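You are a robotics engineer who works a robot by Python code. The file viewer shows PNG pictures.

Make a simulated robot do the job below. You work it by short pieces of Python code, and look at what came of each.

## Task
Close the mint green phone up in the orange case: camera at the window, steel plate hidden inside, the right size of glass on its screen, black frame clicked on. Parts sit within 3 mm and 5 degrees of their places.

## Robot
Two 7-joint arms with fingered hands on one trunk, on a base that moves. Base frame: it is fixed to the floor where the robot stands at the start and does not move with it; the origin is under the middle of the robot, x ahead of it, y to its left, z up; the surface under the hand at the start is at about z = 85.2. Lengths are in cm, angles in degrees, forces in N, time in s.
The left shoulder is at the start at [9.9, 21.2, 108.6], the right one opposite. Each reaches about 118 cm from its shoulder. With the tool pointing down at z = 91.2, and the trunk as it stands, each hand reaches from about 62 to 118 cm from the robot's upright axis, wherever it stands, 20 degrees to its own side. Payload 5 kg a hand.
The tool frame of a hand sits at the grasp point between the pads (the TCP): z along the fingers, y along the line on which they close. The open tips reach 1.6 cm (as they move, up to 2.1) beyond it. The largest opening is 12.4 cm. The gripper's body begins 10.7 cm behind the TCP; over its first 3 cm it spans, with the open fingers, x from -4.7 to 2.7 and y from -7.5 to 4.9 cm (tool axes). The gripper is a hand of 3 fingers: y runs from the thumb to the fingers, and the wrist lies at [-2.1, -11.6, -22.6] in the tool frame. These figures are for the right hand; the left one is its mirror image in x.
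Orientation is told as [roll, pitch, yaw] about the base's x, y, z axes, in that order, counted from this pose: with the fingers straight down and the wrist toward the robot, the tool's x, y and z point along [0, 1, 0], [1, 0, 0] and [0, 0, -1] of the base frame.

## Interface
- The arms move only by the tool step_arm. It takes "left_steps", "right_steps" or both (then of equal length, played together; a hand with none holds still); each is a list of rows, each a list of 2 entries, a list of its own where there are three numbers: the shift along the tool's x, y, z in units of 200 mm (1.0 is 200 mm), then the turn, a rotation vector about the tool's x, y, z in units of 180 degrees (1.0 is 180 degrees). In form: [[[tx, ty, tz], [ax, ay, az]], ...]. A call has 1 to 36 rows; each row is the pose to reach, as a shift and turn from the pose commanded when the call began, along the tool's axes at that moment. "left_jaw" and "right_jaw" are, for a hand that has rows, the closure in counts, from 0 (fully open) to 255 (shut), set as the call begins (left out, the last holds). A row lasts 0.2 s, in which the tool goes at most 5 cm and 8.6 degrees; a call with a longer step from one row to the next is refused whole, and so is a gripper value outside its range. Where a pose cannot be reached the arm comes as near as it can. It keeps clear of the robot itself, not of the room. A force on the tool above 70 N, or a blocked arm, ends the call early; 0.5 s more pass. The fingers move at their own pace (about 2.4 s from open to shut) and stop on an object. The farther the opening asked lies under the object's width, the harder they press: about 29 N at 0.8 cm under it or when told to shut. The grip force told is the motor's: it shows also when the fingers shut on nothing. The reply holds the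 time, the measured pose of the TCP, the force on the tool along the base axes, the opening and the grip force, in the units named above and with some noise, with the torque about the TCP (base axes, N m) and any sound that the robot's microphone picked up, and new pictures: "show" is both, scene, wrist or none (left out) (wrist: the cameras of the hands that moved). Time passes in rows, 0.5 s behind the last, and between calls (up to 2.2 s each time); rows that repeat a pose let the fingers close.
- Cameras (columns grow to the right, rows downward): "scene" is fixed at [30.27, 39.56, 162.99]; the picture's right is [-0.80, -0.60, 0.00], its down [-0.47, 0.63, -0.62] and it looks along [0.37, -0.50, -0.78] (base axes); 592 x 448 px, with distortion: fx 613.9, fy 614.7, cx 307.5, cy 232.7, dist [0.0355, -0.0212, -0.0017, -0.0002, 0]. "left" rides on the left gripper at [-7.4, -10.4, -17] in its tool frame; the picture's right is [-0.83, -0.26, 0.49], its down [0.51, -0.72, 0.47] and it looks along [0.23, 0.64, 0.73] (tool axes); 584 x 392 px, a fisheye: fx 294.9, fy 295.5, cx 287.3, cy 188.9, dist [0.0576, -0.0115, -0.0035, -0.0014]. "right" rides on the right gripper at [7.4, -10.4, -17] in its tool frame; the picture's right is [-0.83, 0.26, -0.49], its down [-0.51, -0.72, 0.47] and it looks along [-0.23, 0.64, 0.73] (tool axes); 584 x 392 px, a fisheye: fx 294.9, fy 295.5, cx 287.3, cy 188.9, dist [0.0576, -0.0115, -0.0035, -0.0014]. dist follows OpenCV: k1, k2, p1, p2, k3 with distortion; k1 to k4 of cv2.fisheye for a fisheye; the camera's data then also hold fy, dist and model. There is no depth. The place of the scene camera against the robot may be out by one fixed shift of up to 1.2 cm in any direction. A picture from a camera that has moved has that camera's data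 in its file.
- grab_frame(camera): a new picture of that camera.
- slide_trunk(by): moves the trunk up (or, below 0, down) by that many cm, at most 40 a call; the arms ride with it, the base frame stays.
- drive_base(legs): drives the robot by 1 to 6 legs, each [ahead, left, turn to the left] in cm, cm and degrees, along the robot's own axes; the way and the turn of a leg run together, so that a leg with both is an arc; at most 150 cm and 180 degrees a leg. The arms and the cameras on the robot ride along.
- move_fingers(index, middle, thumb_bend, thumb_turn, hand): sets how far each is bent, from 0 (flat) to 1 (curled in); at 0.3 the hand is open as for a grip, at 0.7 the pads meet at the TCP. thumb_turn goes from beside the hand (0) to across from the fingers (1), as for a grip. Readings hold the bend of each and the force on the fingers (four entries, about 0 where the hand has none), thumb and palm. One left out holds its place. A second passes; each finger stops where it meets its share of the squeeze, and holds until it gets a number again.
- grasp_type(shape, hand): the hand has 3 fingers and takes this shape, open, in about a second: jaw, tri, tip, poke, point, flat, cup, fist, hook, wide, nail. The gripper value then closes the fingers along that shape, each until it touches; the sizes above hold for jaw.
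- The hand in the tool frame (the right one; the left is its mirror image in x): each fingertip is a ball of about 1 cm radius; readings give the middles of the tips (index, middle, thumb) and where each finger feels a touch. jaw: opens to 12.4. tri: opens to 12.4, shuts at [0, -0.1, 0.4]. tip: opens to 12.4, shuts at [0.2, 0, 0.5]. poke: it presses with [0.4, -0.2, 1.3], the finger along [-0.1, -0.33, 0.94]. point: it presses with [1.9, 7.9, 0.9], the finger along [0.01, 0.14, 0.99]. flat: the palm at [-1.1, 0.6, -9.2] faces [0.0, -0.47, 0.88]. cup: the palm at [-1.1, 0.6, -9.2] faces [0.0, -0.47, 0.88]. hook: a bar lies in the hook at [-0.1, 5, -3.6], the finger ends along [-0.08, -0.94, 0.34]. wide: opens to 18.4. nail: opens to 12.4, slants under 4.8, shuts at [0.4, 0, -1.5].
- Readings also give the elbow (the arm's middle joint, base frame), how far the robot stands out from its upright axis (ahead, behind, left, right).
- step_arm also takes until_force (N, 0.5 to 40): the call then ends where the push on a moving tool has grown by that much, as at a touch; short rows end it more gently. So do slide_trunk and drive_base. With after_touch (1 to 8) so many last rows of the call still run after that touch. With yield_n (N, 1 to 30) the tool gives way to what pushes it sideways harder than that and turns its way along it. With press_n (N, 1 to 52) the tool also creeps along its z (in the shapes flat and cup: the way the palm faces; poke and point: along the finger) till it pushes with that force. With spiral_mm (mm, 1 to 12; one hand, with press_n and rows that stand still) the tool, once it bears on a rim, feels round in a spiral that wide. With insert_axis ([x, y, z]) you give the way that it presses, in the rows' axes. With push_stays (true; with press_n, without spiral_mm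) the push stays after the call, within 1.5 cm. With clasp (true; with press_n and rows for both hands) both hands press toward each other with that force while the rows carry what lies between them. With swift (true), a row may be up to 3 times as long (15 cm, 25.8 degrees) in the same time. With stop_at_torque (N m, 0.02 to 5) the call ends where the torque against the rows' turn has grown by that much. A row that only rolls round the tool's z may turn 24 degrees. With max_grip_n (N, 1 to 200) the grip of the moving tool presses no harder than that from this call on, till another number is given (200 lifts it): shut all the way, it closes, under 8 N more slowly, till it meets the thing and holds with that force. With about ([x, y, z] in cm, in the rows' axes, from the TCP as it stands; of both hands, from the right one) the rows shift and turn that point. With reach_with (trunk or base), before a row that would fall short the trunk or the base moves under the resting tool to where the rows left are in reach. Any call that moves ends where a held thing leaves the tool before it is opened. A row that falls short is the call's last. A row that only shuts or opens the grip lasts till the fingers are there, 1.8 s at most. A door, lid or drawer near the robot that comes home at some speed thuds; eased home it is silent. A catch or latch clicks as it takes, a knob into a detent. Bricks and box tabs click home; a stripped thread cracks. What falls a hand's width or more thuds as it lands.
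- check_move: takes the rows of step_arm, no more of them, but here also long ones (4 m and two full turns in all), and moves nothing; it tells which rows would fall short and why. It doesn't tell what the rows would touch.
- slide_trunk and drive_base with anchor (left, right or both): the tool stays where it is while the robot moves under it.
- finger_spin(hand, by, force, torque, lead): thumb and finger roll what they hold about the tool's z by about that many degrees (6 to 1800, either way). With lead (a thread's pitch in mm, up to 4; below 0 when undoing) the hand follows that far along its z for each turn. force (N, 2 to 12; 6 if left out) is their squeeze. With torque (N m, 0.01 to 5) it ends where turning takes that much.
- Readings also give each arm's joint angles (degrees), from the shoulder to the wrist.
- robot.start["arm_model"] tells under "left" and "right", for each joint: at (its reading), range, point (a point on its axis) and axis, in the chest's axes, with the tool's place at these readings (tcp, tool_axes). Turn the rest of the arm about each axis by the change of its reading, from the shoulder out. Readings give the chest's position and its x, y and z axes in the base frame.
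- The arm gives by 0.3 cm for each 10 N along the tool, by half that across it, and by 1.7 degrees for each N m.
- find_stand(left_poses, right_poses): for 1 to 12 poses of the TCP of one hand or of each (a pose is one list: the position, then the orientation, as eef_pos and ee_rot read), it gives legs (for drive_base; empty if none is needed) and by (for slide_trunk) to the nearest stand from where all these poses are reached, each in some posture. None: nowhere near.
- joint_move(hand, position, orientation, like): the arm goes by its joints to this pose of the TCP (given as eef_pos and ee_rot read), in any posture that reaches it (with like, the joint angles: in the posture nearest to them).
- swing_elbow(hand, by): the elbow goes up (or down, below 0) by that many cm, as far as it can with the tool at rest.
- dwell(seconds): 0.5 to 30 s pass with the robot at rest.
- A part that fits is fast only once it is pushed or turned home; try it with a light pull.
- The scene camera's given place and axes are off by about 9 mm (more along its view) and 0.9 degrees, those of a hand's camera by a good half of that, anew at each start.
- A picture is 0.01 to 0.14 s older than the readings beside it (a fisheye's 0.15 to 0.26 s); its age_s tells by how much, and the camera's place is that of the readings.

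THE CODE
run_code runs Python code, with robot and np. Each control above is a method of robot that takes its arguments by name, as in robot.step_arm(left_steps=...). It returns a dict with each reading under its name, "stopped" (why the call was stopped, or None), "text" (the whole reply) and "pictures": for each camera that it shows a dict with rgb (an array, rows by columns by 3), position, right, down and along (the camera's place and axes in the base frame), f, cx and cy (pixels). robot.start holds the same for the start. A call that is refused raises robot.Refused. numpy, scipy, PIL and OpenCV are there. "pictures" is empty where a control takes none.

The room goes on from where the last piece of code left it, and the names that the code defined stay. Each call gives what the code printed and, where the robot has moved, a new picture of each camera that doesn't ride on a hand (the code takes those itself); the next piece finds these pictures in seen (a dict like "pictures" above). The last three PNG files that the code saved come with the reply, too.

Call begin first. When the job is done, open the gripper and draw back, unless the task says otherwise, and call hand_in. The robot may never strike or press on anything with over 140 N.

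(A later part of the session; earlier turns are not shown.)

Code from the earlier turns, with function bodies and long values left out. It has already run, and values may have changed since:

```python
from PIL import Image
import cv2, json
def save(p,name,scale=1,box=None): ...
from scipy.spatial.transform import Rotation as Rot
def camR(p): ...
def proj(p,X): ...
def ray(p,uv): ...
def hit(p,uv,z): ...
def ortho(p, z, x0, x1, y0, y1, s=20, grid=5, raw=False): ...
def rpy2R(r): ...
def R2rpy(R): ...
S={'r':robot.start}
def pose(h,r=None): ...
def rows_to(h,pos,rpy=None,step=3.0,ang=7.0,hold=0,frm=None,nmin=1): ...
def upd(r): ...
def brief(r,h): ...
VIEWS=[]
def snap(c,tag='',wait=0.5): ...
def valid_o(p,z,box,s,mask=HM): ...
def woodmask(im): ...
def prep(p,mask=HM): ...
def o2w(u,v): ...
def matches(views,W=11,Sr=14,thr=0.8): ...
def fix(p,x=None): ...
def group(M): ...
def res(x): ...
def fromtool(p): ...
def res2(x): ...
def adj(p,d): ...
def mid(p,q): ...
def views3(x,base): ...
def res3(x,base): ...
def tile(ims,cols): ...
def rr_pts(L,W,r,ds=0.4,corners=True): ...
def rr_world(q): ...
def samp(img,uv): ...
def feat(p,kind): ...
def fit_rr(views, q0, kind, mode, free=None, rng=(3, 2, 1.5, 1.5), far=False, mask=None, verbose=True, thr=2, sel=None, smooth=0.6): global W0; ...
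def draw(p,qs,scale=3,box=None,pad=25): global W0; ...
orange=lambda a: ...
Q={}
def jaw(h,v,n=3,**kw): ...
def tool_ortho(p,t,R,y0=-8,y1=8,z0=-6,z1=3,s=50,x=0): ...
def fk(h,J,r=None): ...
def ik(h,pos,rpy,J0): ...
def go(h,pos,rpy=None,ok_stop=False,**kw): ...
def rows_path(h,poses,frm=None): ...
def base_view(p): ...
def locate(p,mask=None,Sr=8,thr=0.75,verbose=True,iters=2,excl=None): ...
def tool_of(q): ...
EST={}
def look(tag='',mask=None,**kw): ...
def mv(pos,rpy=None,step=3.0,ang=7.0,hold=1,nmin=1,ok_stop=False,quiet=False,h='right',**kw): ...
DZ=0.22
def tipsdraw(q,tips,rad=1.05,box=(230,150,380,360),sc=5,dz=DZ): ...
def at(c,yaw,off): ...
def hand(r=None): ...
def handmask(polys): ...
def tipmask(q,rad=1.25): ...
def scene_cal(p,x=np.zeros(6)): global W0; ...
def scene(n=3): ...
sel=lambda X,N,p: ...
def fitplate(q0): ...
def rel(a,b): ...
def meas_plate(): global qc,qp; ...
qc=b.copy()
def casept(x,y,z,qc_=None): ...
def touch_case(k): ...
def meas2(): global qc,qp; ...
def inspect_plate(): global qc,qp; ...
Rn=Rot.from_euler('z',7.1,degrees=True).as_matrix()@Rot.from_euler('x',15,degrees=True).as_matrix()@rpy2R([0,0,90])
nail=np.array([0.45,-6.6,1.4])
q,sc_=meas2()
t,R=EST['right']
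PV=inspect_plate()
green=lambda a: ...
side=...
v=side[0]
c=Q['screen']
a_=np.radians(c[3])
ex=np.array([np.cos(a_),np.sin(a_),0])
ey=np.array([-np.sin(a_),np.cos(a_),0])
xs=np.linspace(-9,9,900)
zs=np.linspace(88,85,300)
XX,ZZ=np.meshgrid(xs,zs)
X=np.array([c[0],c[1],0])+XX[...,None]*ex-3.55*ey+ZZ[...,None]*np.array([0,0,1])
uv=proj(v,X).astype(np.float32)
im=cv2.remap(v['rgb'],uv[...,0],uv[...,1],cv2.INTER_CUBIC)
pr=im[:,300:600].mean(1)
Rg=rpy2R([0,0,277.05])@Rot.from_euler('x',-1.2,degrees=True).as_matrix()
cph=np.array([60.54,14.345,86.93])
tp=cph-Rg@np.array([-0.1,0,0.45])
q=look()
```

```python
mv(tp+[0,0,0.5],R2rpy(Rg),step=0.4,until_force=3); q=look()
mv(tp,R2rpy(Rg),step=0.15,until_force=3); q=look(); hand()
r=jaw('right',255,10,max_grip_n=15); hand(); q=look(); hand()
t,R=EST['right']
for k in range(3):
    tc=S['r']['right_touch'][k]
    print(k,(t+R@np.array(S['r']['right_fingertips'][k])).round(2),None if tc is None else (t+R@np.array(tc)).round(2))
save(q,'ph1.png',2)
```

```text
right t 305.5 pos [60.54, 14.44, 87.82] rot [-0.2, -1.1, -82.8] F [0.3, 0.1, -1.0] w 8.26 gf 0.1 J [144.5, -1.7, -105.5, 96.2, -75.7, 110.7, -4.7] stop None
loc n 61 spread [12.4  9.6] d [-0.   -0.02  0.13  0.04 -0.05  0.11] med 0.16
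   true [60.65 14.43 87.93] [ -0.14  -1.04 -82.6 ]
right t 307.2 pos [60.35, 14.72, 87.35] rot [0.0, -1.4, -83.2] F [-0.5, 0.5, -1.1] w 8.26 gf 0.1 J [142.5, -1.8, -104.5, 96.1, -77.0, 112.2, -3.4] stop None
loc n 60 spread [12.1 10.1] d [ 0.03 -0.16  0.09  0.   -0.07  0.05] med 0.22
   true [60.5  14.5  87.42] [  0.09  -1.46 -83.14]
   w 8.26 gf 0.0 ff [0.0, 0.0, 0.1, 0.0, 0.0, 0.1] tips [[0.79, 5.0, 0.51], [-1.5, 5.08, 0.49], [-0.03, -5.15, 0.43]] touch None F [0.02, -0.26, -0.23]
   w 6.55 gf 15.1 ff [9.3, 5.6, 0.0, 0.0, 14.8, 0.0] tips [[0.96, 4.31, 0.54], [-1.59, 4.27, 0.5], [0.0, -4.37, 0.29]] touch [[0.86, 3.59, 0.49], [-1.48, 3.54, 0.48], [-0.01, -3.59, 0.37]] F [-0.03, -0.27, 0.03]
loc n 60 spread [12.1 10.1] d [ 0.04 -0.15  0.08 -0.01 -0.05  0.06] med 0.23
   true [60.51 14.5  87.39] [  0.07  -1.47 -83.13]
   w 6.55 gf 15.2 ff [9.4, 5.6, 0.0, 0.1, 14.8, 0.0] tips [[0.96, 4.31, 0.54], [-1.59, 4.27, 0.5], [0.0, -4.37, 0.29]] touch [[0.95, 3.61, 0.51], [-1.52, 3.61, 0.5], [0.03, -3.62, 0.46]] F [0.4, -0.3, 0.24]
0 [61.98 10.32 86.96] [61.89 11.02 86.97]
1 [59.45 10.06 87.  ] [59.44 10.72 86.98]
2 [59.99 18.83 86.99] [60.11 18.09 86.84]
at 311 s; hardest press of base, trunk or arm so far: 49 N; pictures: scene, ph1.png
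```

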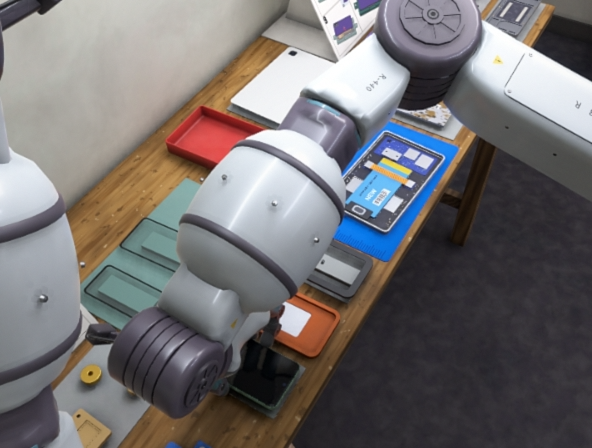

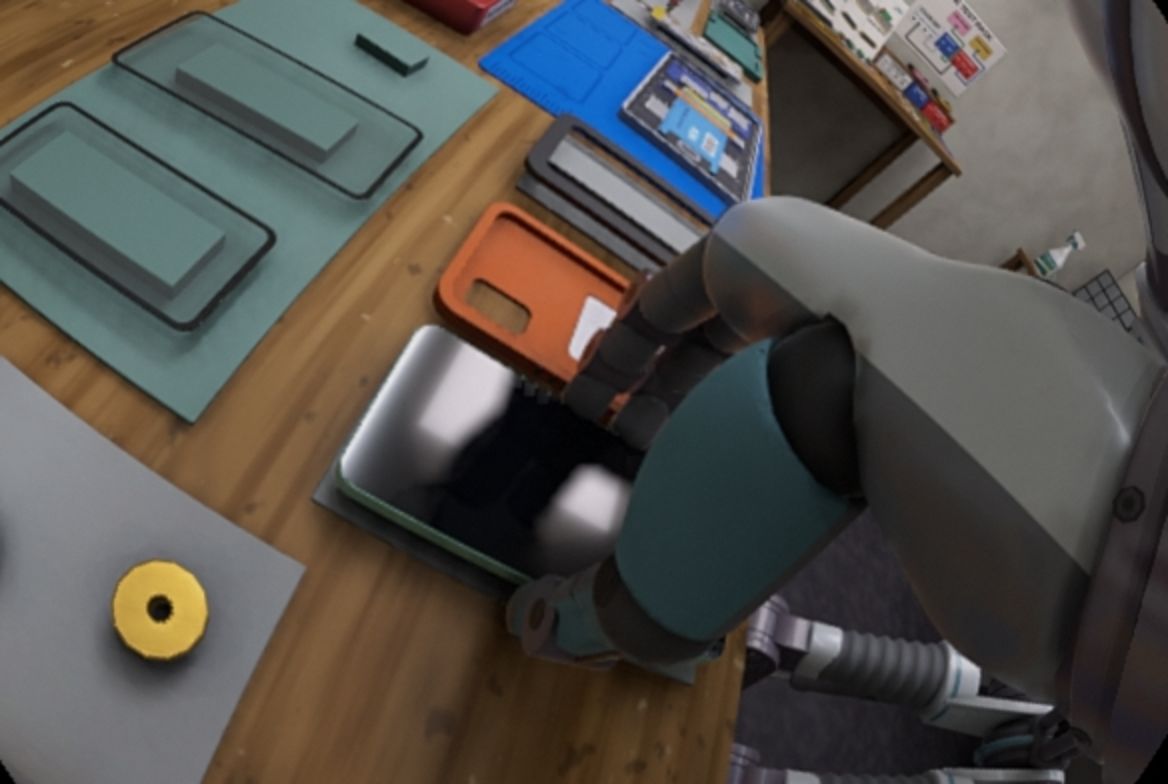

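```python
q0=q
t,R=EST['right']; mv(t+[0,0,1.0],None,step=0.25,hold=3); hand(); qa=look()
upd(robot.dwell(seconds=4)); hand(); qb=look()
def crop(p,box,sc): return Image.fromarray(p['rgb']).crop(box).resize(((box[2]-box[0])*sc,(box[3]-box[1])*sc),Image.BICUBIC)
tile([crop(v,(150,140,330,320),3) for v in (q0,qa,qb)],3).save('ph2.png')
def shift(a,b,box):
    g=lambda p:cv2.cvtColor(p['rgb'],cv2.COLOR_RGB2GRAY).astype(np.float32)[box[1]:box[3],box[0]:box[2]]
    w=np.eye(2,3,dtype=np.float32); cv2.findTransformECC(g(a),g(b),w,cv2.MOTION_TRANSLATION); return w[:,2].round(2)
print(shift(qa,qb,(163,215,200,262)),shift(q0,qa,(166,215,200,255)))
```

```text
right t 312.7 pos [60.38, 14.61, 88.4] rot [0.0, -1.4, -83.2] F [0.1, -0.5, -1.8] w 6.54 gf 15.1 J [143.1, -1.6, -103.9, 96.0, -76.5, 112.8, -3.7] stop None
   w 6.54 gf 15.1 ff [9.3, 5.6, 0.1, 0.0, 14.9, 0.0] tips [[0.96, 4.31, 0.54], [-1.59, 4.27, 0.5], [0.0, -4.37, 0.29]] touch [[0.89, 3.6, 0.52], [-1.53, 3.5, 0.57], [-0.01, -3.73, 0.35]] F [-0.25, 0.48, -2.08]
loc n 75 spread [12.4  9.7] d [ 0.04 -0.11  0.04 -0.02 -0.13  0.07] med 0.16
   true [60.53 14.48 88.39] [  0.08  -1.45 -83.1 ]
   w 6.54 gf 15.6 ff [9.4, 5.6, 0.0, 0.1, 14.8, 0.0] tips [[0.96, 4.31, 0.54], [-1.59, 4.27, 0.5], [0.0, -4.37, 0.29]] touch [[0.9, 3.64, 0.44], [-1.52, 3.51, 0.51], [0.02, -3.72, 0.38]] F [0.04, 0.12, -1.87]
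loc n 76 spread [12.3  9.8] d [ 0.04 -0.11  0.04 -0.02 -0.12  0.07] med 0.15
   true [60.54 14.48 88.4 ] [  0.07  -1.44 -83.1 ]
[ 0.02 -0.  ] [-0.07  0.58]
at 318 s; hardest press of base, trunk or arm so far: 49 N; pictures: scene, ph2.png
```

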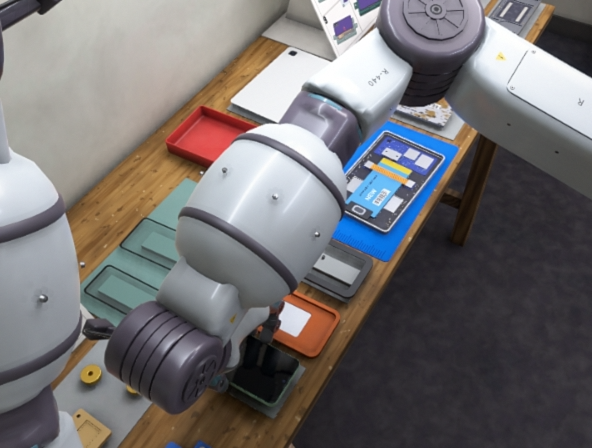

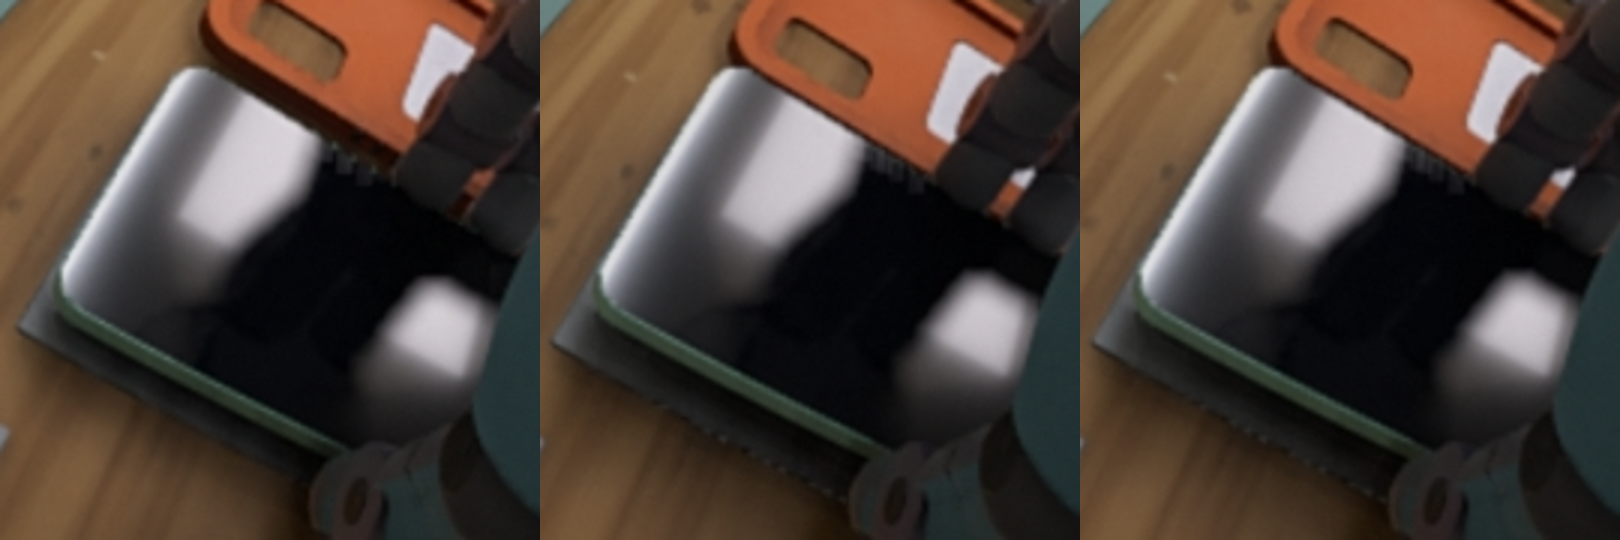

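```python
t,R=EST['right']; mv(t+[0,0,5],None,step=1.2,quiet=True)
mv([64,2,94],[0,0,277],step=2); hand()
mv([64,0,94],[0,0,187],ang=6); hand()
mv([63,0,94],[0,0,97],ang=6); hand(); print(S['r']['right_elbow'])
q=look(); save(q,'ph3.png',2)
Rr=Rot.from_euler('x',75,degrees=True).as_matrix()@rpy2R([0,0,97])
rows=rows_path('right',[([62,0,104],rpy2R([0,0,97])),([62,2,108],Rr)])
print(robot.check_move(right_steps=rows)['text'])
J=np.array(S['r']['right_joint angles'],float)
for a in (0,20,40,60,75):
    J,e,el=ik('right',np.array([62,2,104+a*.05]),R2rpy(Rot.from_euler('x',a,degrees=True).as_matrix()@rpy2R([0,0,97])),J.astype(float)); print(a,J,e,el,np.round(fk('right',J)[2][5]))
```

```text
right t 321.1 pos [63.79, 2.3, 93.92] rot [-0.2, -0.2, -83.1] F [-0.8, 0.2, -2.4] w 6.56 gf 14.9 J [153.8, 12.4, -109.6, 105.0, -74.4, 108.0, -13.0] stop None
   w 6.56 gf 14.9 ff [9.4, 5.7, 0.1, 0.0, 15.0, 0.0] tips [[0.96, 4.31, 0.54], [-1.59, 4.27, 0.5], [-0.01, -4.37, 0.39]] touch [[0.89, 3.5, 0.48], [-1.64, 3.57, 0.48], [-0.01, -3.66, 0.39]] F [-0.8, 0.2, -2.4]
right t 324.9 pos [63.86, 0.19, 93.9] rot [0.3, -0.4, -173.0] F [-1.5, 0.0, -2.0] w 6.56 gf 15.2 J [152.7, 17.3, -117.1, 89.6, -33.6, 96.2, 52.4] stop None
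   w 6.56 gf 15.2 ff [9.3, 5.7, 0.1, 0.0, 15.0, 0.0] tips [[0.96, 4.31, 0.54], [-1.59, 4.27, 0.5], [-0.01, -4.37, 0.39]] touch [[0.89, 3.47, 0.46], [-1.61, 3.52, 0.5], [-0.03, -3.68, 0.38]] F [-1.5, 0.0, -2.0]
right t 328.2 pos [62.92, 0.05, 94.1] rot [0.2, -0.1, 96.7] F [0.6, 0.2, -0.9] w 6.56 gf 14.8 J [153.9, 39.4, -113.9, 111.2, -46.9, 47.7, 136.5] stop None
   w 6.56 gf 14.8 ff [9.4, 5.6, 0.0, 0.1, 14.9, 0.0] tips [[0.96, 4.31, 0.54], [-1.59, 4.27, 0.5], [0.11, -4.33, 0.42]] touch [[0.9, 3.53, 0.54], [-1.61, 3.43, 0.51], [0.02, -3.79, 0.4]] F [0.6, 0.2, -0.9]
[45.01, -49.24, 124.82]
loc n 108 spread [19.5  8.9] d [-0.04  0.02 -0.12 -0.05  0.07 -0.02] med 0.06
   true [62.92  0.05 93.92] [ 0.15 -0.15 96.94]
every row is in reach
right fingertips at the last pose, as now bent (base frame): [[60.6, 3.6, 111.6], [63.1, 3.7, 112.0], [62.5, 1.3, 103.5]]
0 [ 160.   38. -109.  108.  -41.   54.  139.] 0.0 [ 44. -48. 129.] [ 66. -10. 127.]
20 [ 150.   47. -101.  112.  -34.   45.  128.] 0.0 [ 42. -54. 121.] [ 65. -16. 123.]
40 [133.  54. -89. 114. -22.  38. 111.] 0.0 [ 41. -58. 112.] [ 66. -22. 115.]
60 [112.  55. -72. 115.  -6.  36.  91.] 0.0 [ 40. -58. 102.] [ 66. -23. 108.]
75 [ 96.  51. -59. 115.   4.  37.  76.] 0.0 [ 39. -57.  93.] [ 65. -22. 103.]
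at 329 s; hardest press of base, trunk or arm so far: 49 N; pictures: scene, ph3.png
```

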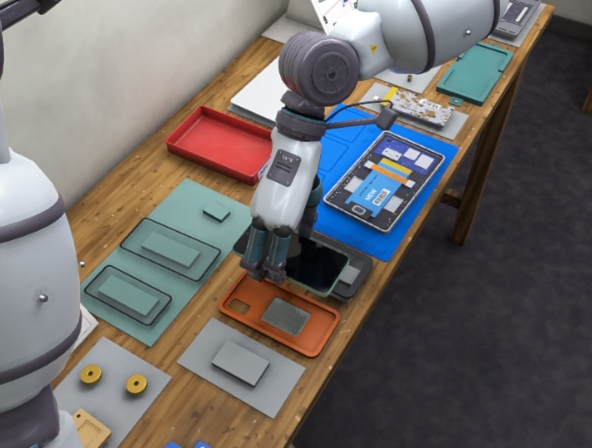

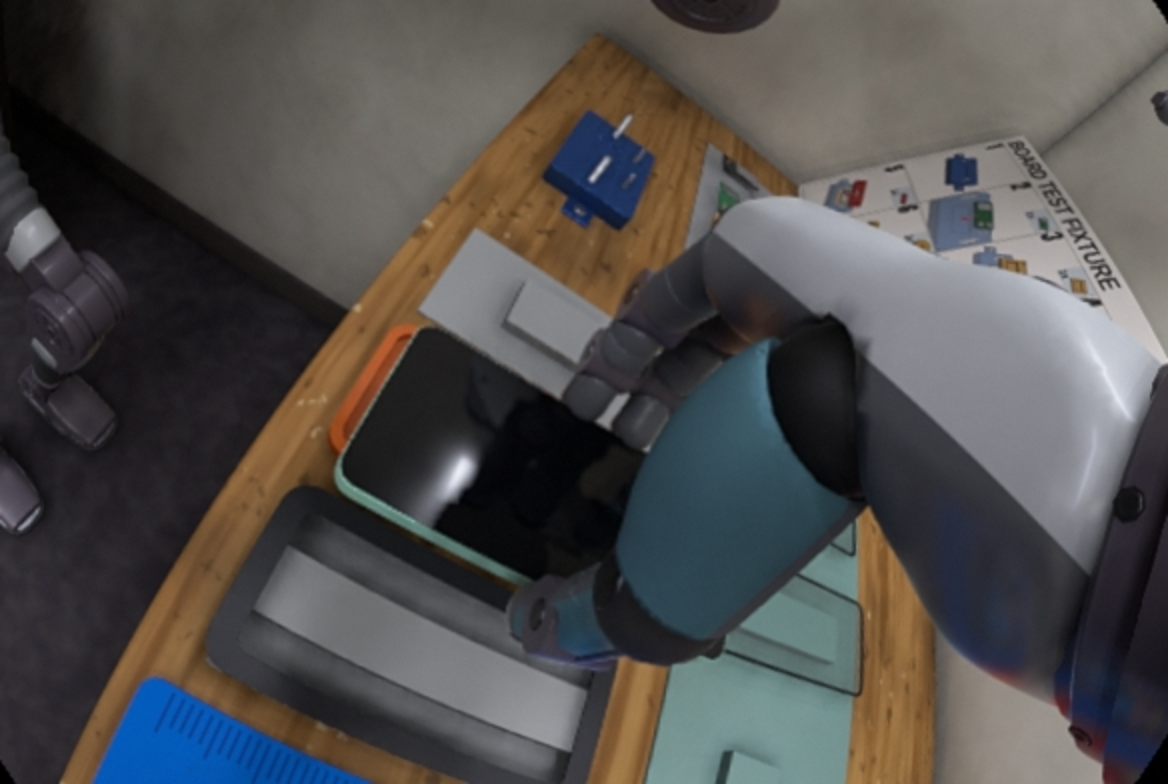

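```python
print(proj(sc_,[[53,6,116],[68,6,116],[60,6,120],[60,6,112]]))
mv([61,4,112],[0,0,97],step=2.5,quiet=True); hand()
for a in (40,78):
    mv([60,6,116],R2rpy(Rot.from_euler('z',7,degrees=True).as_matrix()@Rot.from_euler('x',a,degrees=True).as_matrix()@rpy2R([0,0,90])),ang=4,step=2); hand(); print(S['r']['right_elbow'])
sc_=scene(); save(sc_,'back.png',2)
```

```text
[[324.18736334 205.96509851]
 [213.39612043 144.64753712]
 [268.07278753 148.17311006]
 [272.0261142  201.38082563]]
   w 6.56 gf 14.9 ff [9.5, 5.6, 0.0, 0.0, 14.9, 0.0] tips [[0.96, 4.31, 0.54], [-1.59, 4.27, 0.5], [0.11, -4.33, 0.42]] touch [[0.88, 3.46, 0.51], [-1.69, 3.5, 0.5], [-0.01, -3.68, 0.39]] F [0.7, -0.1, -1.0]
right t 333.4 pos [60.0, 6.21, 115.98] rot [0.6, -39.9, 96.8] F [-0.2, 1.0, -2.9] w 6.55 gf 15.4 J [136.4, 47.6, -80.8, 111.2, -25.8, 40.8, 128.8] stop None
   w 6.55 gf 15.4 ff [9.1, 5.4, 0.0, 0.1, 15.6, 0.0] tips [[0.96, 4.31, 0.54], [-1.59, 4.27, 0.5], [0.0, -4.57, 0.4]] touch [[0.97, 3.6, 0.5], [-1.61, 3.46, 0.5], [-0.07, -3.62, 0.45]] F [-0.2, 1.0, -2.9]
[44.11, -54.22, 115.11]
right t 336.0 pos [59.99, 6.14, 115.95] rot [0.5, -77.7, 96.2] F [0.1, -0.3, -2.3] w 6.54 gf 14.8 J [96.5, 43.5, -51.3, 115.6, -4.2, 31.6, 96.1] stop None
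   w 6.54 gf 14.8 ff [8.7, 5.5, 0.1, 0.0, 16.0, 0.1] tips [[0.96, 4.31, 0.54], [-1.53, 4.29, 0.43], [0.01, -4.49, 0.32]] touch [[0.89, 3.48, 0.5], [-1.51, 3.47, 0.39], [0.0, -3.73, 0.35]] F [0.1, -0.3, -2.3]
[42.75, -52.19, 92.41]
at 336 s; hardest press of base, trunk or arm so far: 49 N; pictures: scene, back.png
```

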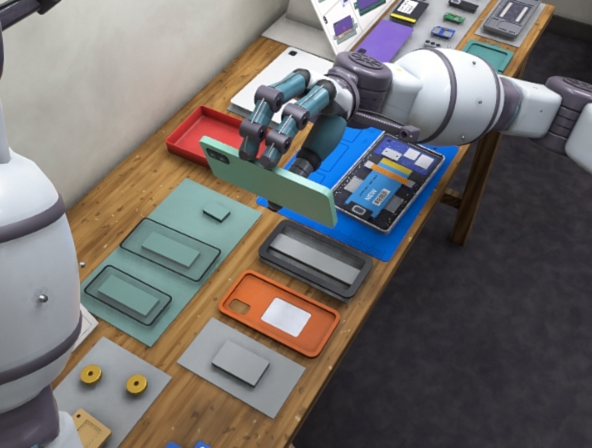

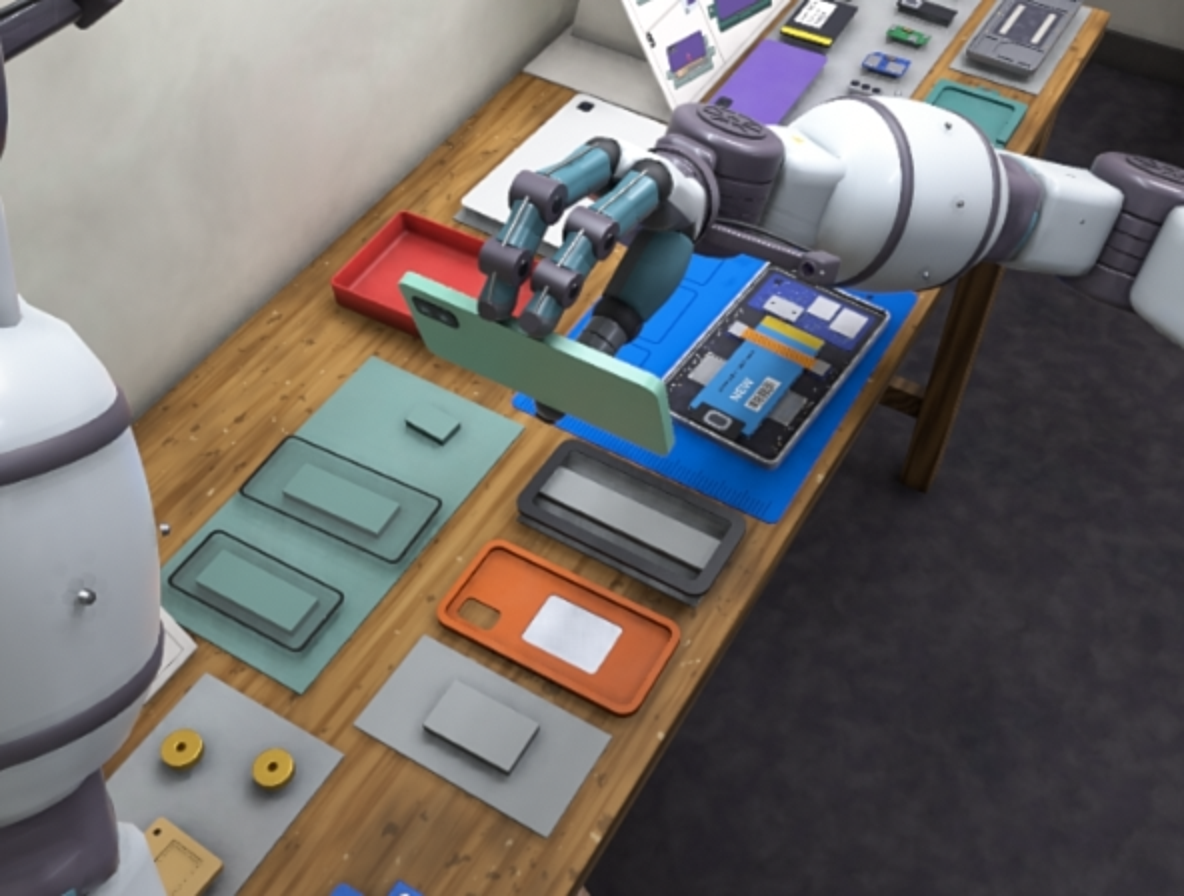

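```python
mv([60,6,116],R2rpy(Rot.from_euler('z',7,degrees=True).as_matrix()@Rot.from_euler('x',40,degrees=True).as_matrix()@rpy2R([0,0,90])),ang=4,quiet=True)
mv([61,5,110],[0,-1.4,97],ang=4,step=2); hand()
mv([61.4,4.7,94],[0,-1.4,97],step=2.5); print(S['r']['right_elbow']); q=look()
sc_=scene(); qc=fit_rr([sc_],qc,'gray',1,far=1,free=[0,1,3],rng=(2,1.5))
mv([61.4,4.7,89],[0,-1.4,97],step=1.2); hand(); q=look(); q['mask']=tipmask(q); sc_=scene()
t,R=q['T']; c=t+[0,0,DZ]+R@np.array([-0.1,0,0.45])
qs=fit_rr([q,sc_],[*c,7.1,15.296,6.926,0.742],'gray',1,free=[0,1,2,3,7,8],rng=(3,2,1.5),thr=4)
tile([draw(sc_,[qs,qc],5),draw(q,[qs,qc],4)],2).save('ph4.png')
```

```text
right t 341.3 pos [61.07, 5.15, 110.04] rot [0.1, -1.5, 96.9] F [0.6, 0.0, -1.7] w 6.55 gf 15.1 J [156.5, 35.8, -99.3, 105.6, -43.6, 59.0, 146.0] stop None
   w 6.55 gf 15.1 ff [8.9, 5.2, 0.0, 0.0, 14.4, 0.0] tips [[0.84, 4.24, 0.45], [-1.52, 4.14, 0.39], [0.07, -4.52, 0.31]] touch [[0.8, 3.49, 0.58], [-1.46, 3.55, 0.52], [0.09, -3.7, 0.44]] F [0.6, 0.0, -1.7]
right t 343.0 pos [61.46, 4.83, 94.08] rot [0.1, -1.5, 96.9] F [1.2, 0.3, -3.4] w 6.54 gf 14.5 J [148.2, 36.7, -107.1, 111.9, -53.1, 47.0, 144.1] stop None
[47.75, -47.27, 122.64]
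loc n 100 spread [19.2  6.7] d [-0.03 -0.06 -0.07  0.01 -0.03  0.01] med 0.07
   true [61.42  4.79 94.04] [ 0.04 -1.48 96.94]
[61.505  4.674 85.939  6.495 15.659  7.302  0.899  0.     0.   ] n 16 med 0.101
right t 344.9 pos [61.5, 4.67, 88.8] rot [0.1, -1.5, 96.9] F [-0.8, 0.5, -2.1] w 6.47 gf 15.0 J [144.9, 36.6, -109.5, 112.7, -56.7, 43.5, 143.6] stop None
   w 6.47 gf 15.0 ff [8.7, 4.7, 0.0, 0.1, 13.8, 0.0] tips [[0.86, 4.21, 0.57], [-1.54, 4.32, 0.54], [-0.03, -4.52, 0.25]] touch [[0.87, 3.51, 0.6], [-1.53, 3.46, 0.56], [0.16, -3.71, 0.35]] F [-0.8, 0.5, -2.1]
loc n 64 spread [17.6  8.6] d [-0.05 -0.03 -0.    0.   -0.01  0.02] med 0.06
   true [61.41  4.58 88.89] [ 0.07 -1.49 96.94]
[61.387  4.462 88.637  7.152 15.296  6.926  0.742  0.219 -1.734] n 97 med 0.106
at 345 s; hardest press of base, trunk or arm so far: 49 N; pictures: scene
```

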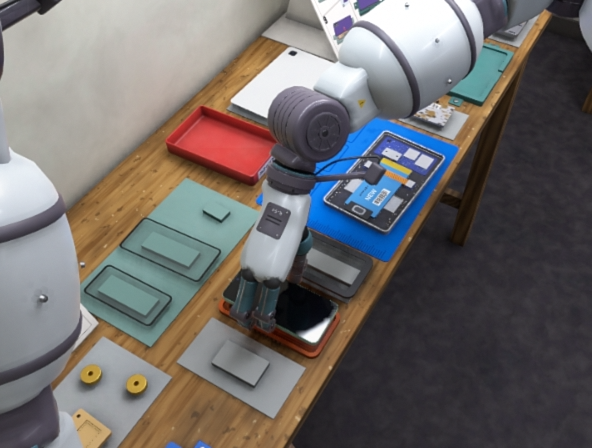

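View /workdir/runs/start0/ph4.png

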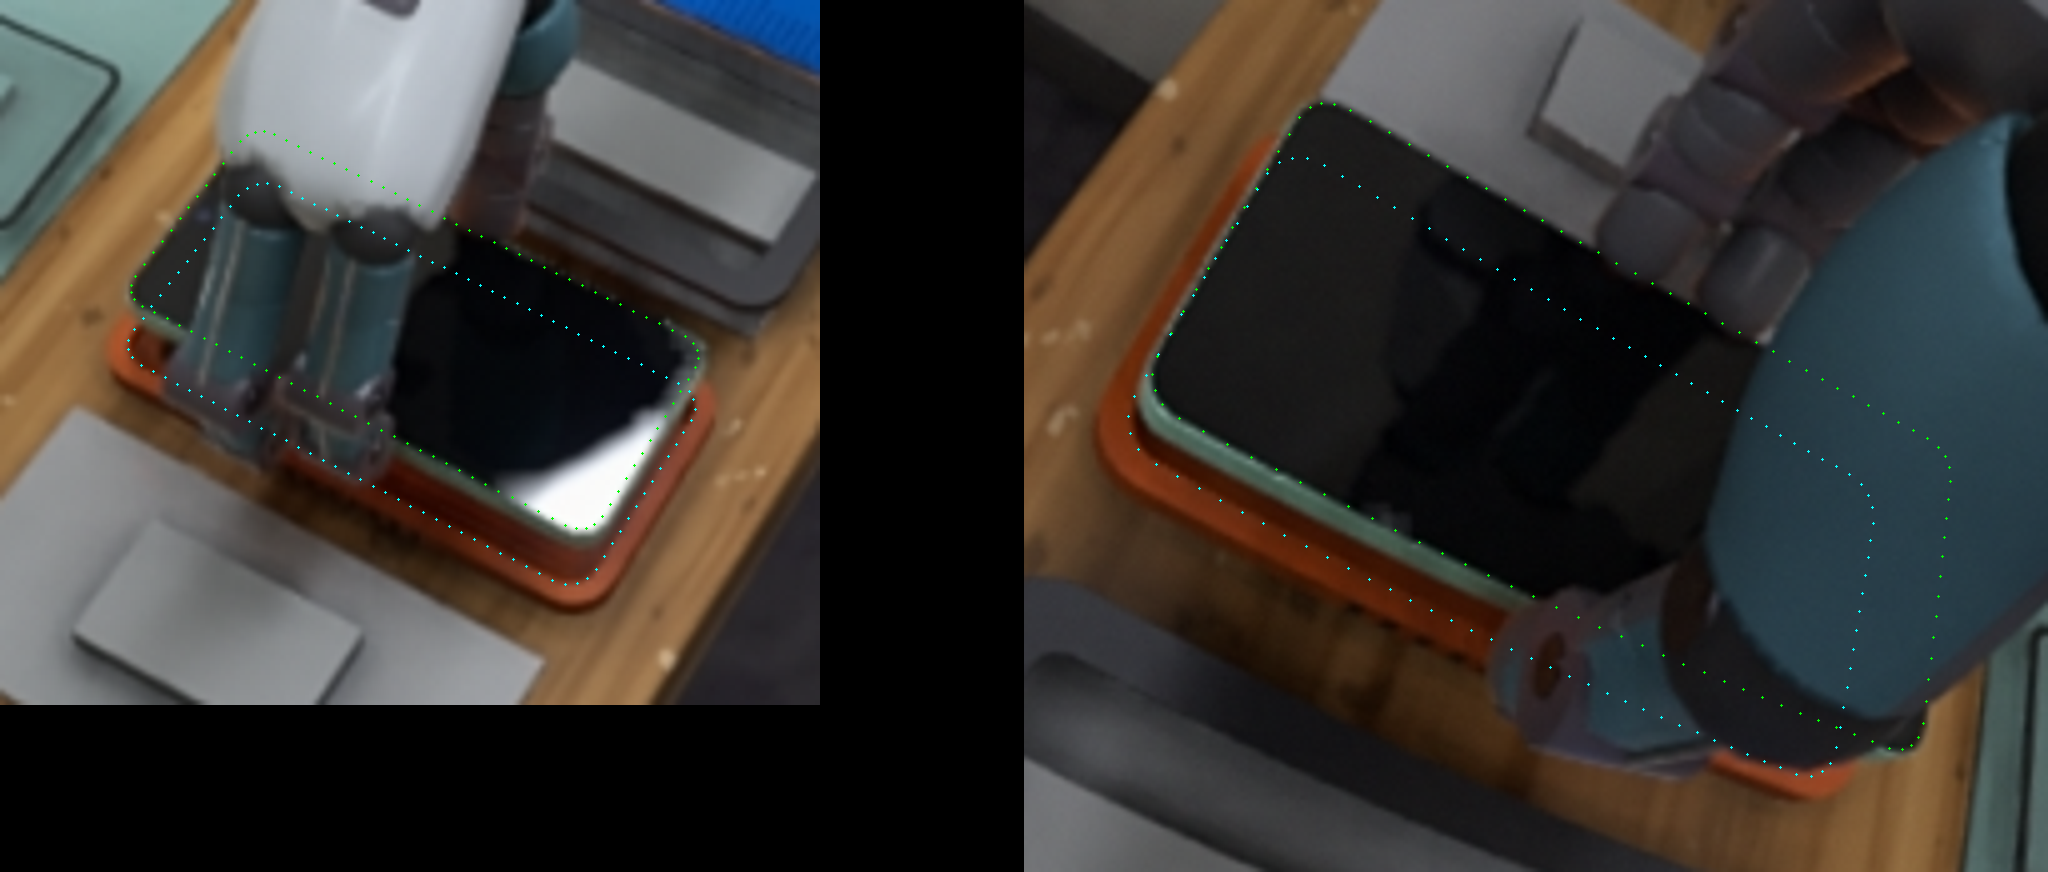

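```python
qc=Q['casein'].copy(); qc[:2]=[61.53,4.72]; qc[3]=7.13
def objT(qq): return np.array(qq[:3],float),Rot.from_euler('xyz',[qq[7],qq[8],qq[3]],degrees=True).as_matrix()
def tool_for(qnow,qwant,T=None):
    t,R=T or EST['right']; t=t+[0,0,DZ]; p0,R0_=objT(qnow); p1,R1=objT(qwant); D=R1@R0_.T
    return p1+D@(t-p0)-[0,0,DZ],R2rpy(D@R)
def want(base,x,y,z,pitch=0,roll=0):
    w=base.copy(); w[:3]=casept(x,y,z); w[3]=qc[3]; w[7]=roll; w[8]=pitch; return w
def in_case(qq): return np.r_[rel(qq,qc),qq[2],qq[7],qq[8]].round(2)
def meas_phone(q0):
    q=look(); q['mask']=tipmask(q); s_=scene()
    sl=lambda X,N,p:((X[:,0]<59)|((X[:,0]>66.5)&(X[:,1]>5.5))) if p['cam']=='scene' else np.ones(len(X),bool)
    qs=fit_rr([q,s_],q0,'gray',1,free=[0,1,2,3,7,8],rng=(3,2,1.5),thr=4,sel=sl); print('   in case x,y,yaw,z,roll,pitch',in_case(qs)); return q,s_,qs
w=want(qs,0,0,88.1,-4.5); tp,rp=tool_for(qs,w); mv(tp,rp,step=0.4,ang=1.5); hand()
q,sc_,qs=meas_phone(w)
w=want(qs,0,0,87.6,-4.5); tp,rp=tool_for(qs,w); mv(tp,rp,step=0.25,ang=1.5); hand()
q,sc_,qs=meas_phone(w)
tile([draw(sc_,[qs,qc],4),draw(q,[qs,qc],3)],2).save('ph5.png')
```

```text
right t 346.1 pos [61.41, 4.96, 88.46] rot [-2.8, -1.0, 96.9] F [0.0, 1.0, -1.8] w 6.47 gf 15.2 J [145.9, 36.5, -110.9, 114.4, -60.2, 40.8, 145.3] stop None
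   w 6.47 gf 15.2 ff [8.6, 4.7, 0.0, 0.1, 13.7, 0.1] tips [[0.86, 4.21, 0.57], [-1.54, 4.32, 0.54], [-0.03, -4.52, 0.25]] touch [[0.93, 3.49, 0.62], [-1.59, 3.5, 0.65], [0.02, -3.65, 0.42]] F [0.0, 1.0, -1.8]
loc n 69 spread [18.4  8.8] d [ 0.04 -0.02 -0.11  0.02  0.   -0.07] med 0.06
   true [61.43  4.87 88.4 ] [-2.79 -1.1  96.92]
[61.43   4.74  88.161  7.111 15.296  6.926  0.742 -0.37  -4.553] n 99 med 0.099
   in case x,y,yaw,z,roll,pitch [-0.1   0.03 -0.02 88.16 -0.37 -4.55]
right t 347.6 pos [61.74, 4.98, 87.89] rot [-2.7, -1.0, 96.9] F [-0.5, 0.0, -1.9] w 6.46 gf 15.1 J [145.4, 36.4, -111.0, 114.1, -60.4, 40.6, 145.0] stop None
   w 6.46 gf 15.1 ff [8.8, 4.6, 0.0, 0.1, 14.0, 0.1] tips [[0.86, 4.21, 0.57], [-1.54, 4.32, 0.54], [0.14, -4.58, 0.34]] touch [[0.99, 3.55, 0.51], [-1.55, 3.58, 0.59], [0.1, -3.65, 0.44]] F [-0.5, 0.0, -1.9]
loc n 66 spread [17.4  9.3] d [-0.04 -0.12 -0.12 -0.02  0.06  0.03] med 0.06
   true [61.62  4.79 87.82] [-2.73 -1.07 96.93]
[61.593  4.668 87.556  6.635 15.296  6.926  0.742 -0.399 -4.539] n 102 med 0.104
   in case x,y,yaw,z,roll,pitch [ 0.06 -0.06 -0.49 87.56 -0.4  -4.54]
at 348 s; hardest press of base, trunk or arm so far: 49 N; pictures: scene, ph5.png
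```

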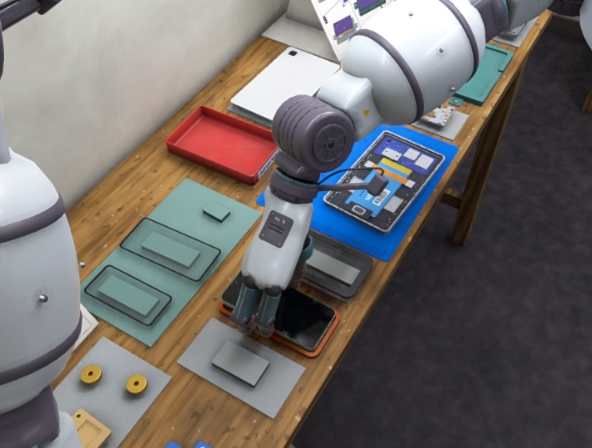

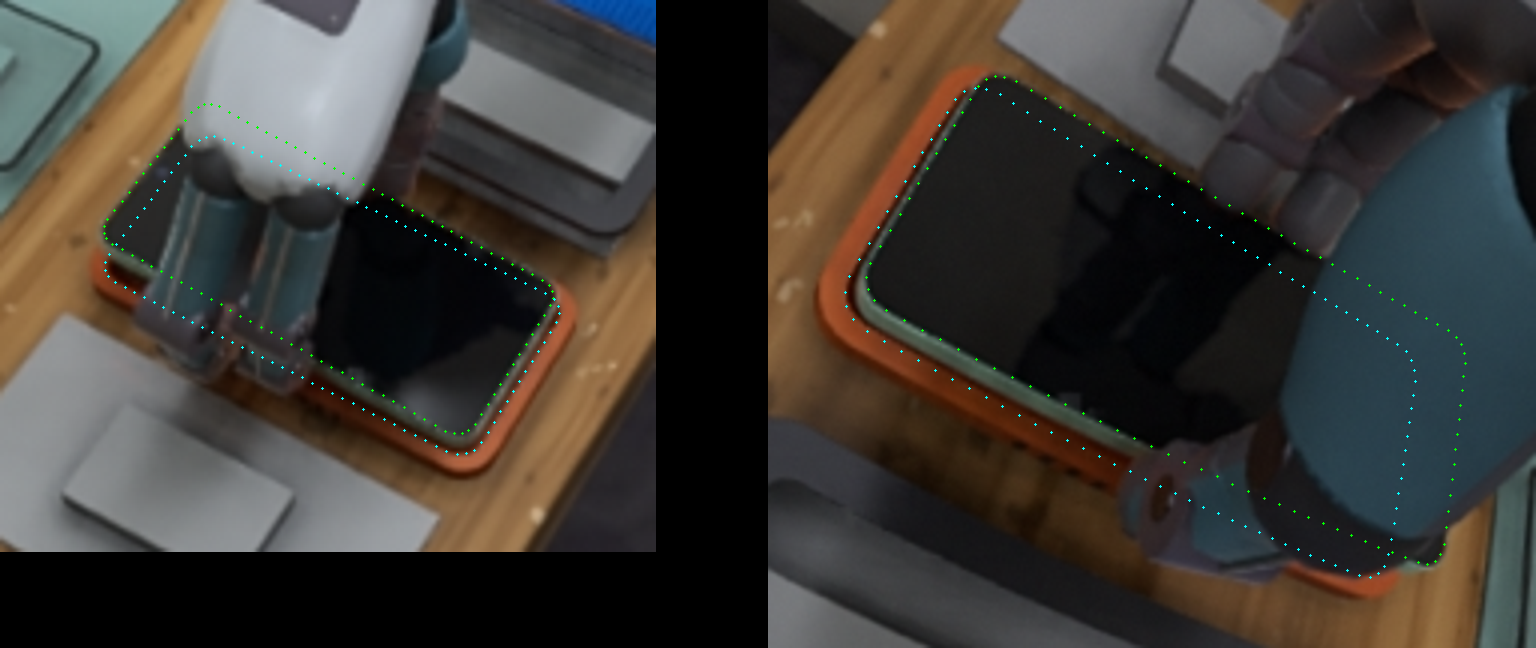

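```python
w=want(qs,0.04,0,87.15,-4.5); tp,rp=tool_for(qs,w); mv(tp,rp,step=0.1,until_force=3,ok_stop=True); hand()
q,sc_,qs=meas_phone(w); hand()
tile([draw(sc_,[qs,qc],4),draw(q,[qs,qc],3)],2).save('ph6.png')
```

```text
right t 349.5 pos [61.61, 4.92, 87.49] rot [-2.5, -1.4, 97.4] F [-0.2, 1.1, -2.1] w 6.48 gf 14.8 J [144.6, 36.6, -110.7, 114.0, -60.1, 40.6, 143.9] stop None
   w 6.48 gf 14.8 ff [9.1, 4.6, 0.0, 0.0, 13.9, 0.0] tips [[0.86, 4.21, 0.57], [-1.54, 4.32, 0.54], [0.14, -4.58, 0.34]] touch [[0.89, 3.54, 0.61], [-1.65, 3.49, 0.55], [0.02, -3.73, 0.42]] F [-0.2, 1.1, -2.1]
loc n 62 spread [16.7  8.9] d [-0.13 -0.04  0.    0.06  0.    0.03] med 0.07
   true [61.52  4.81 87.41] [-2.5  -1.53 97.39]
[61.478  4.687 87.175  7.156 15.296  6.926  0.742 -0.145 -3.763] n 93 med 0.099
   in case x,y,yaw,z,roll,pitch [-0.06 -0.03  0.03 87.18 -0.14 -3.76]
   w 6.48 gf 15.2 ff [9.1, 4.7, 0.0, 0.1, 14.0, 0.1] tips [[0.86, 4.21, 0.57], [-1.54, 4.32, 0.54], [0.14, -4.58, 0.34]] touch [[0.87, 3.5, 0.61], [-1.62, 3.45, 0.55], [0.14, -3.69, 0.41]] F [0.23, 0.02, -1.5]
at 350 s; hardest press of base, trunk or arm so far: 49 N; pictures: scene, ph6.png
```

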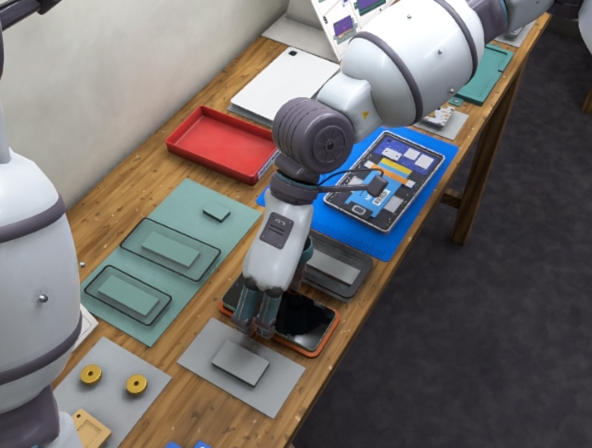

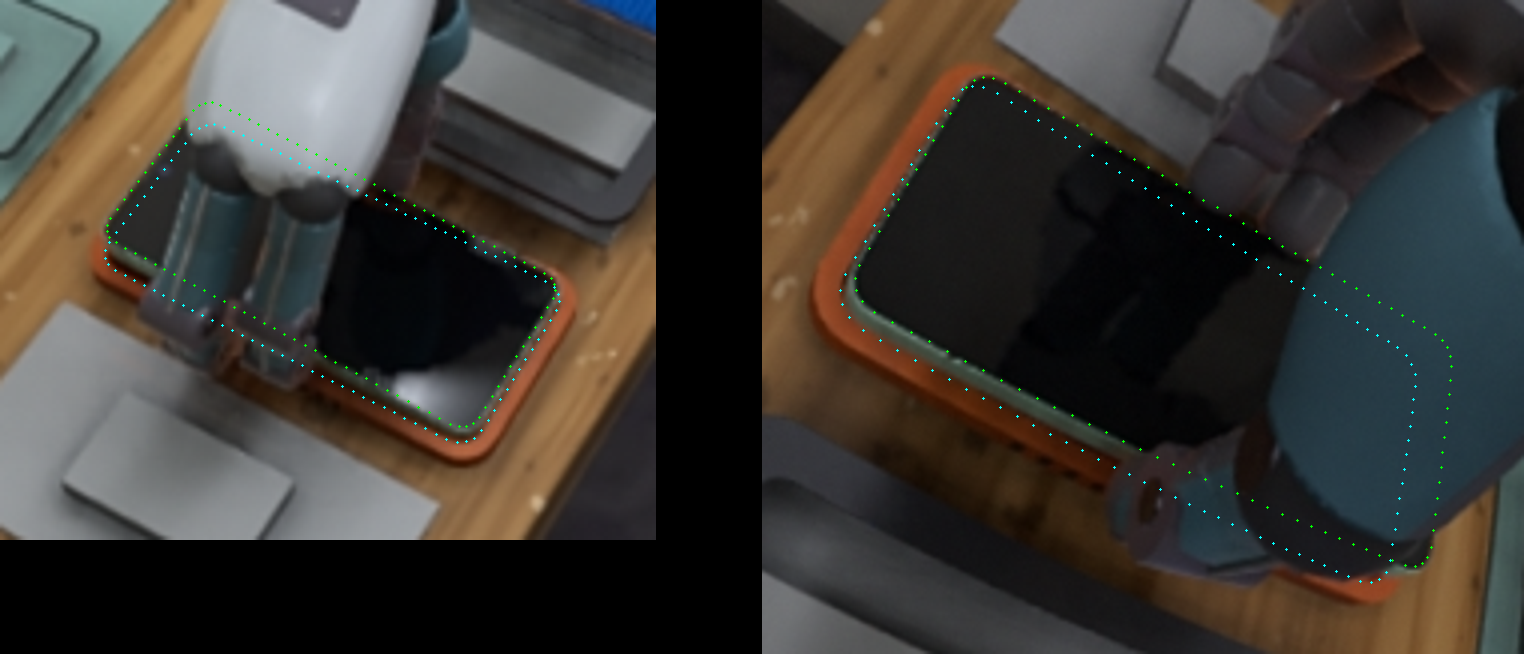

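```python
w=want(qs,0.0,0,87.1,-4.8); tp,rp=tool_for(qs,w); mv(tp,rp,step=0.05,ang=0.3,until_force=3,ok_stop=True,hold=3); hand()
q,sc_,qs=meas_phone(w); hand(); print('near bottom edge z',qs[2]+7.75*np.sin(np.radians(qs[8]))-0.82)
tile([draw(sc_,[qs,qc],4),draw(q,[qs,qc],3)],2).save('ph7.png')
```

```text
right t 351.6 pos [61.65, 4.89, 87.45] rot [-3.3, -2.0, 97.3] F [0.3, 0.1, -1.1] w 6.47 gf 15.0 J [144.6, 36.9, -110.9, 114.5, -60.8, 39.7, 144.0] stop None
   w 6.47 gf 15.0 ff [8.7, 5.4, 0.0, 0.0, 14.5, 0.0] tips [[0.86, 4.21, 0.57], [-1.5, 4.26, 0.55], [0.14, -4.58, 0.34]] touch [[0.91, 3.57, 0.59], [-1.49, 3.45, 0.65], [0.07, -3.7, 0.37]] F [-0.11, 0.17, -1.58]
loc n 60 spread [16.6  8.8] d [ 0.02  0.03 -0.11  0.02 -0.01 -0.01] med 0.08
   true [61.55  4.85 87.32] [-3.33 -2.04 97.4 ]
[61.547  4.705 87.099  6.998 15.296  6.926  0.742  0.459 -5.985] n 103 med 0.095
   in case x,y,yaw,z,roll,pitch [ 0.01 -0.02 -0.13 87.1   0.46 -5.98]
   w 6.5 gf 15.1 ff [8.7, 5.7, 0.0, 0.0, 14.5, 0.1] tips [[0.77, 4.21, 0.51], [-1.5, 4.26, 0.55], [0.02, -4.46, 0.36]] touch [[0.82, 3.49, 0.57], [-1.53, 3.53, 0.52], [0.0, -3.73, 0.38]] F [-0.28, -0.19, -2.26]
near bottom edge z 85.4704603146903
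at 352 s; hardest press of base, trunk or arm so far: 49 N; pictures: scene, ph7.png
```

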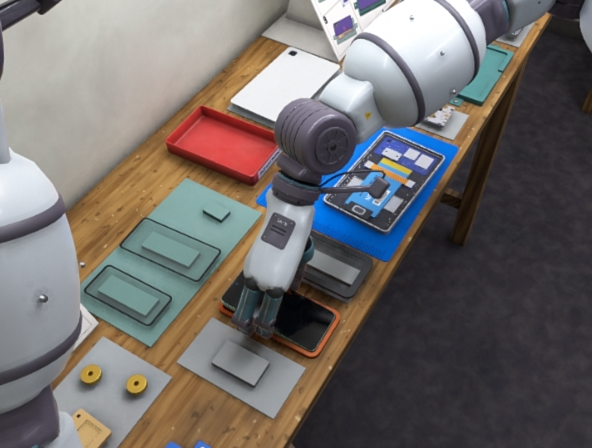

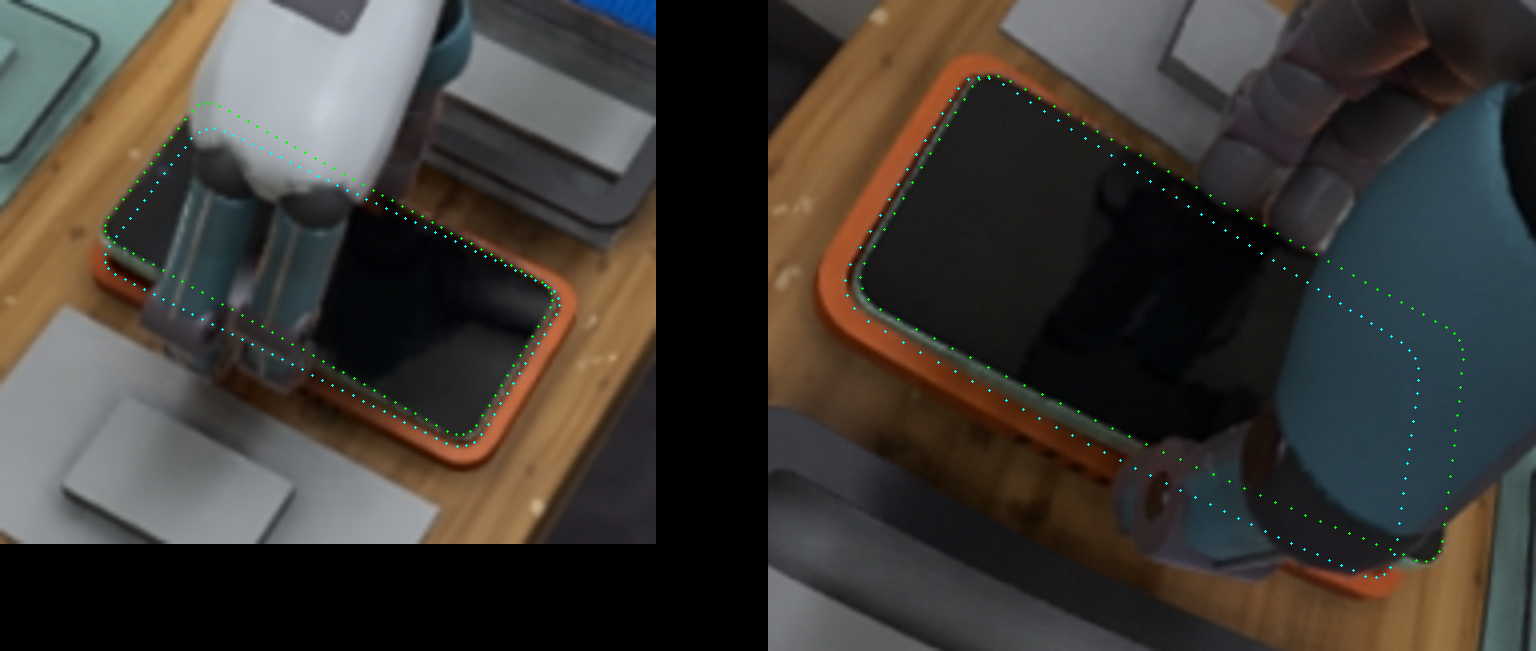

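```python
t,R=EST['right']; ex=casept(1,0,0)-casept(0,0,0); ey=casept(0,1,0)-casept(0,0,0)
rp=R2rpy(R); rp[2]+=0.13
mv(t-0.18*ex+0.03*ey,rp,nmin=3,hold=3); hand()
q,sc_,qs=meas_phone(qs); hand(); print('near bottom edge z',qs[2]+7.75*np.sin(np.radians(qs[8]))-0.82)
qo=Q['case'].copy(); qo[:2]=qc[:2]; qo[3]=qc[3]
print(rel(fit_rr([q,sc_],qo,orange,-1,far=1,free=[0,1,3],rng=(2,1.5),thr=5,sel=lambda X,N,p:X[:,0]<58),qc))
tile([draw(sc_,[qs,qc],4),draw(q,[qs,qc],3)],2).save('ph8.png')
```

```text
right t 353.4 pos [61.43, 5.09, 87.39] rot [-3.3, -2.0, 97.4] F [0.5, -1.4, -2.0] w 6.5 gf 15.1 J [144.7, 36.8, -110.9, 114.7, -61.0, 39.5, 144.3] stop None
   w 6.5 gf 15.1 ff [8.5, 5.7, 0.0, 0.0, 15.0, 0.1] tips [[0.77, 4.21, 0.51], [-1.5, 4.26, 0.55], [0.02, -4.46, 0.36]] touch [[0.85, 3.48, 0.6], [-1.51, 3.5, 0.51], [0.03, -3.69, 0.37]] F [0.02, -0.35, -1.66]
loc n 59 spread [17.4  8.4] d [-0.07 -0.04 -0.09 -0.01  0.01 -0.  ] med 0.06
   true [61.37  4.96 87.3 ] [-3.33 -2.01 97.42]
[61.358  4.805 87.086  7.313 15.296  6.926  0.742  0.289 -5.845] n 103 med 0.095
   in case x,y,yaw,z,roll,pitch [-0.16  0.11  0.18 87.09  0.29 -5.85]
   w 6.5 gf 15.3 ff [8.4, 5.6, 0.0, 0.0, 15.0, 0.0] tips [[0.77, 4.21, 0.51], [-1.5, 4.26, 0.55], [0.02, -4.46, 0.36]] touch [[0.8, 3.49, 0.59], [-1.53, 3.46, 0.47], [0.02, -3.77, 0.5]] F [0.02, -0.83, -1.36]
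near bottom edge z 85.47629586237743
[61.525  4.679 85.972  7.026 16.927  8.618  1.52   0.     0.   ] n 31 med 0.134
[-0.00964162 -0.04021871 -0.10420561]
at 354 s; hardest press of base, trunk or arm so far: 49 N; pictures: scene, ph8.png
```

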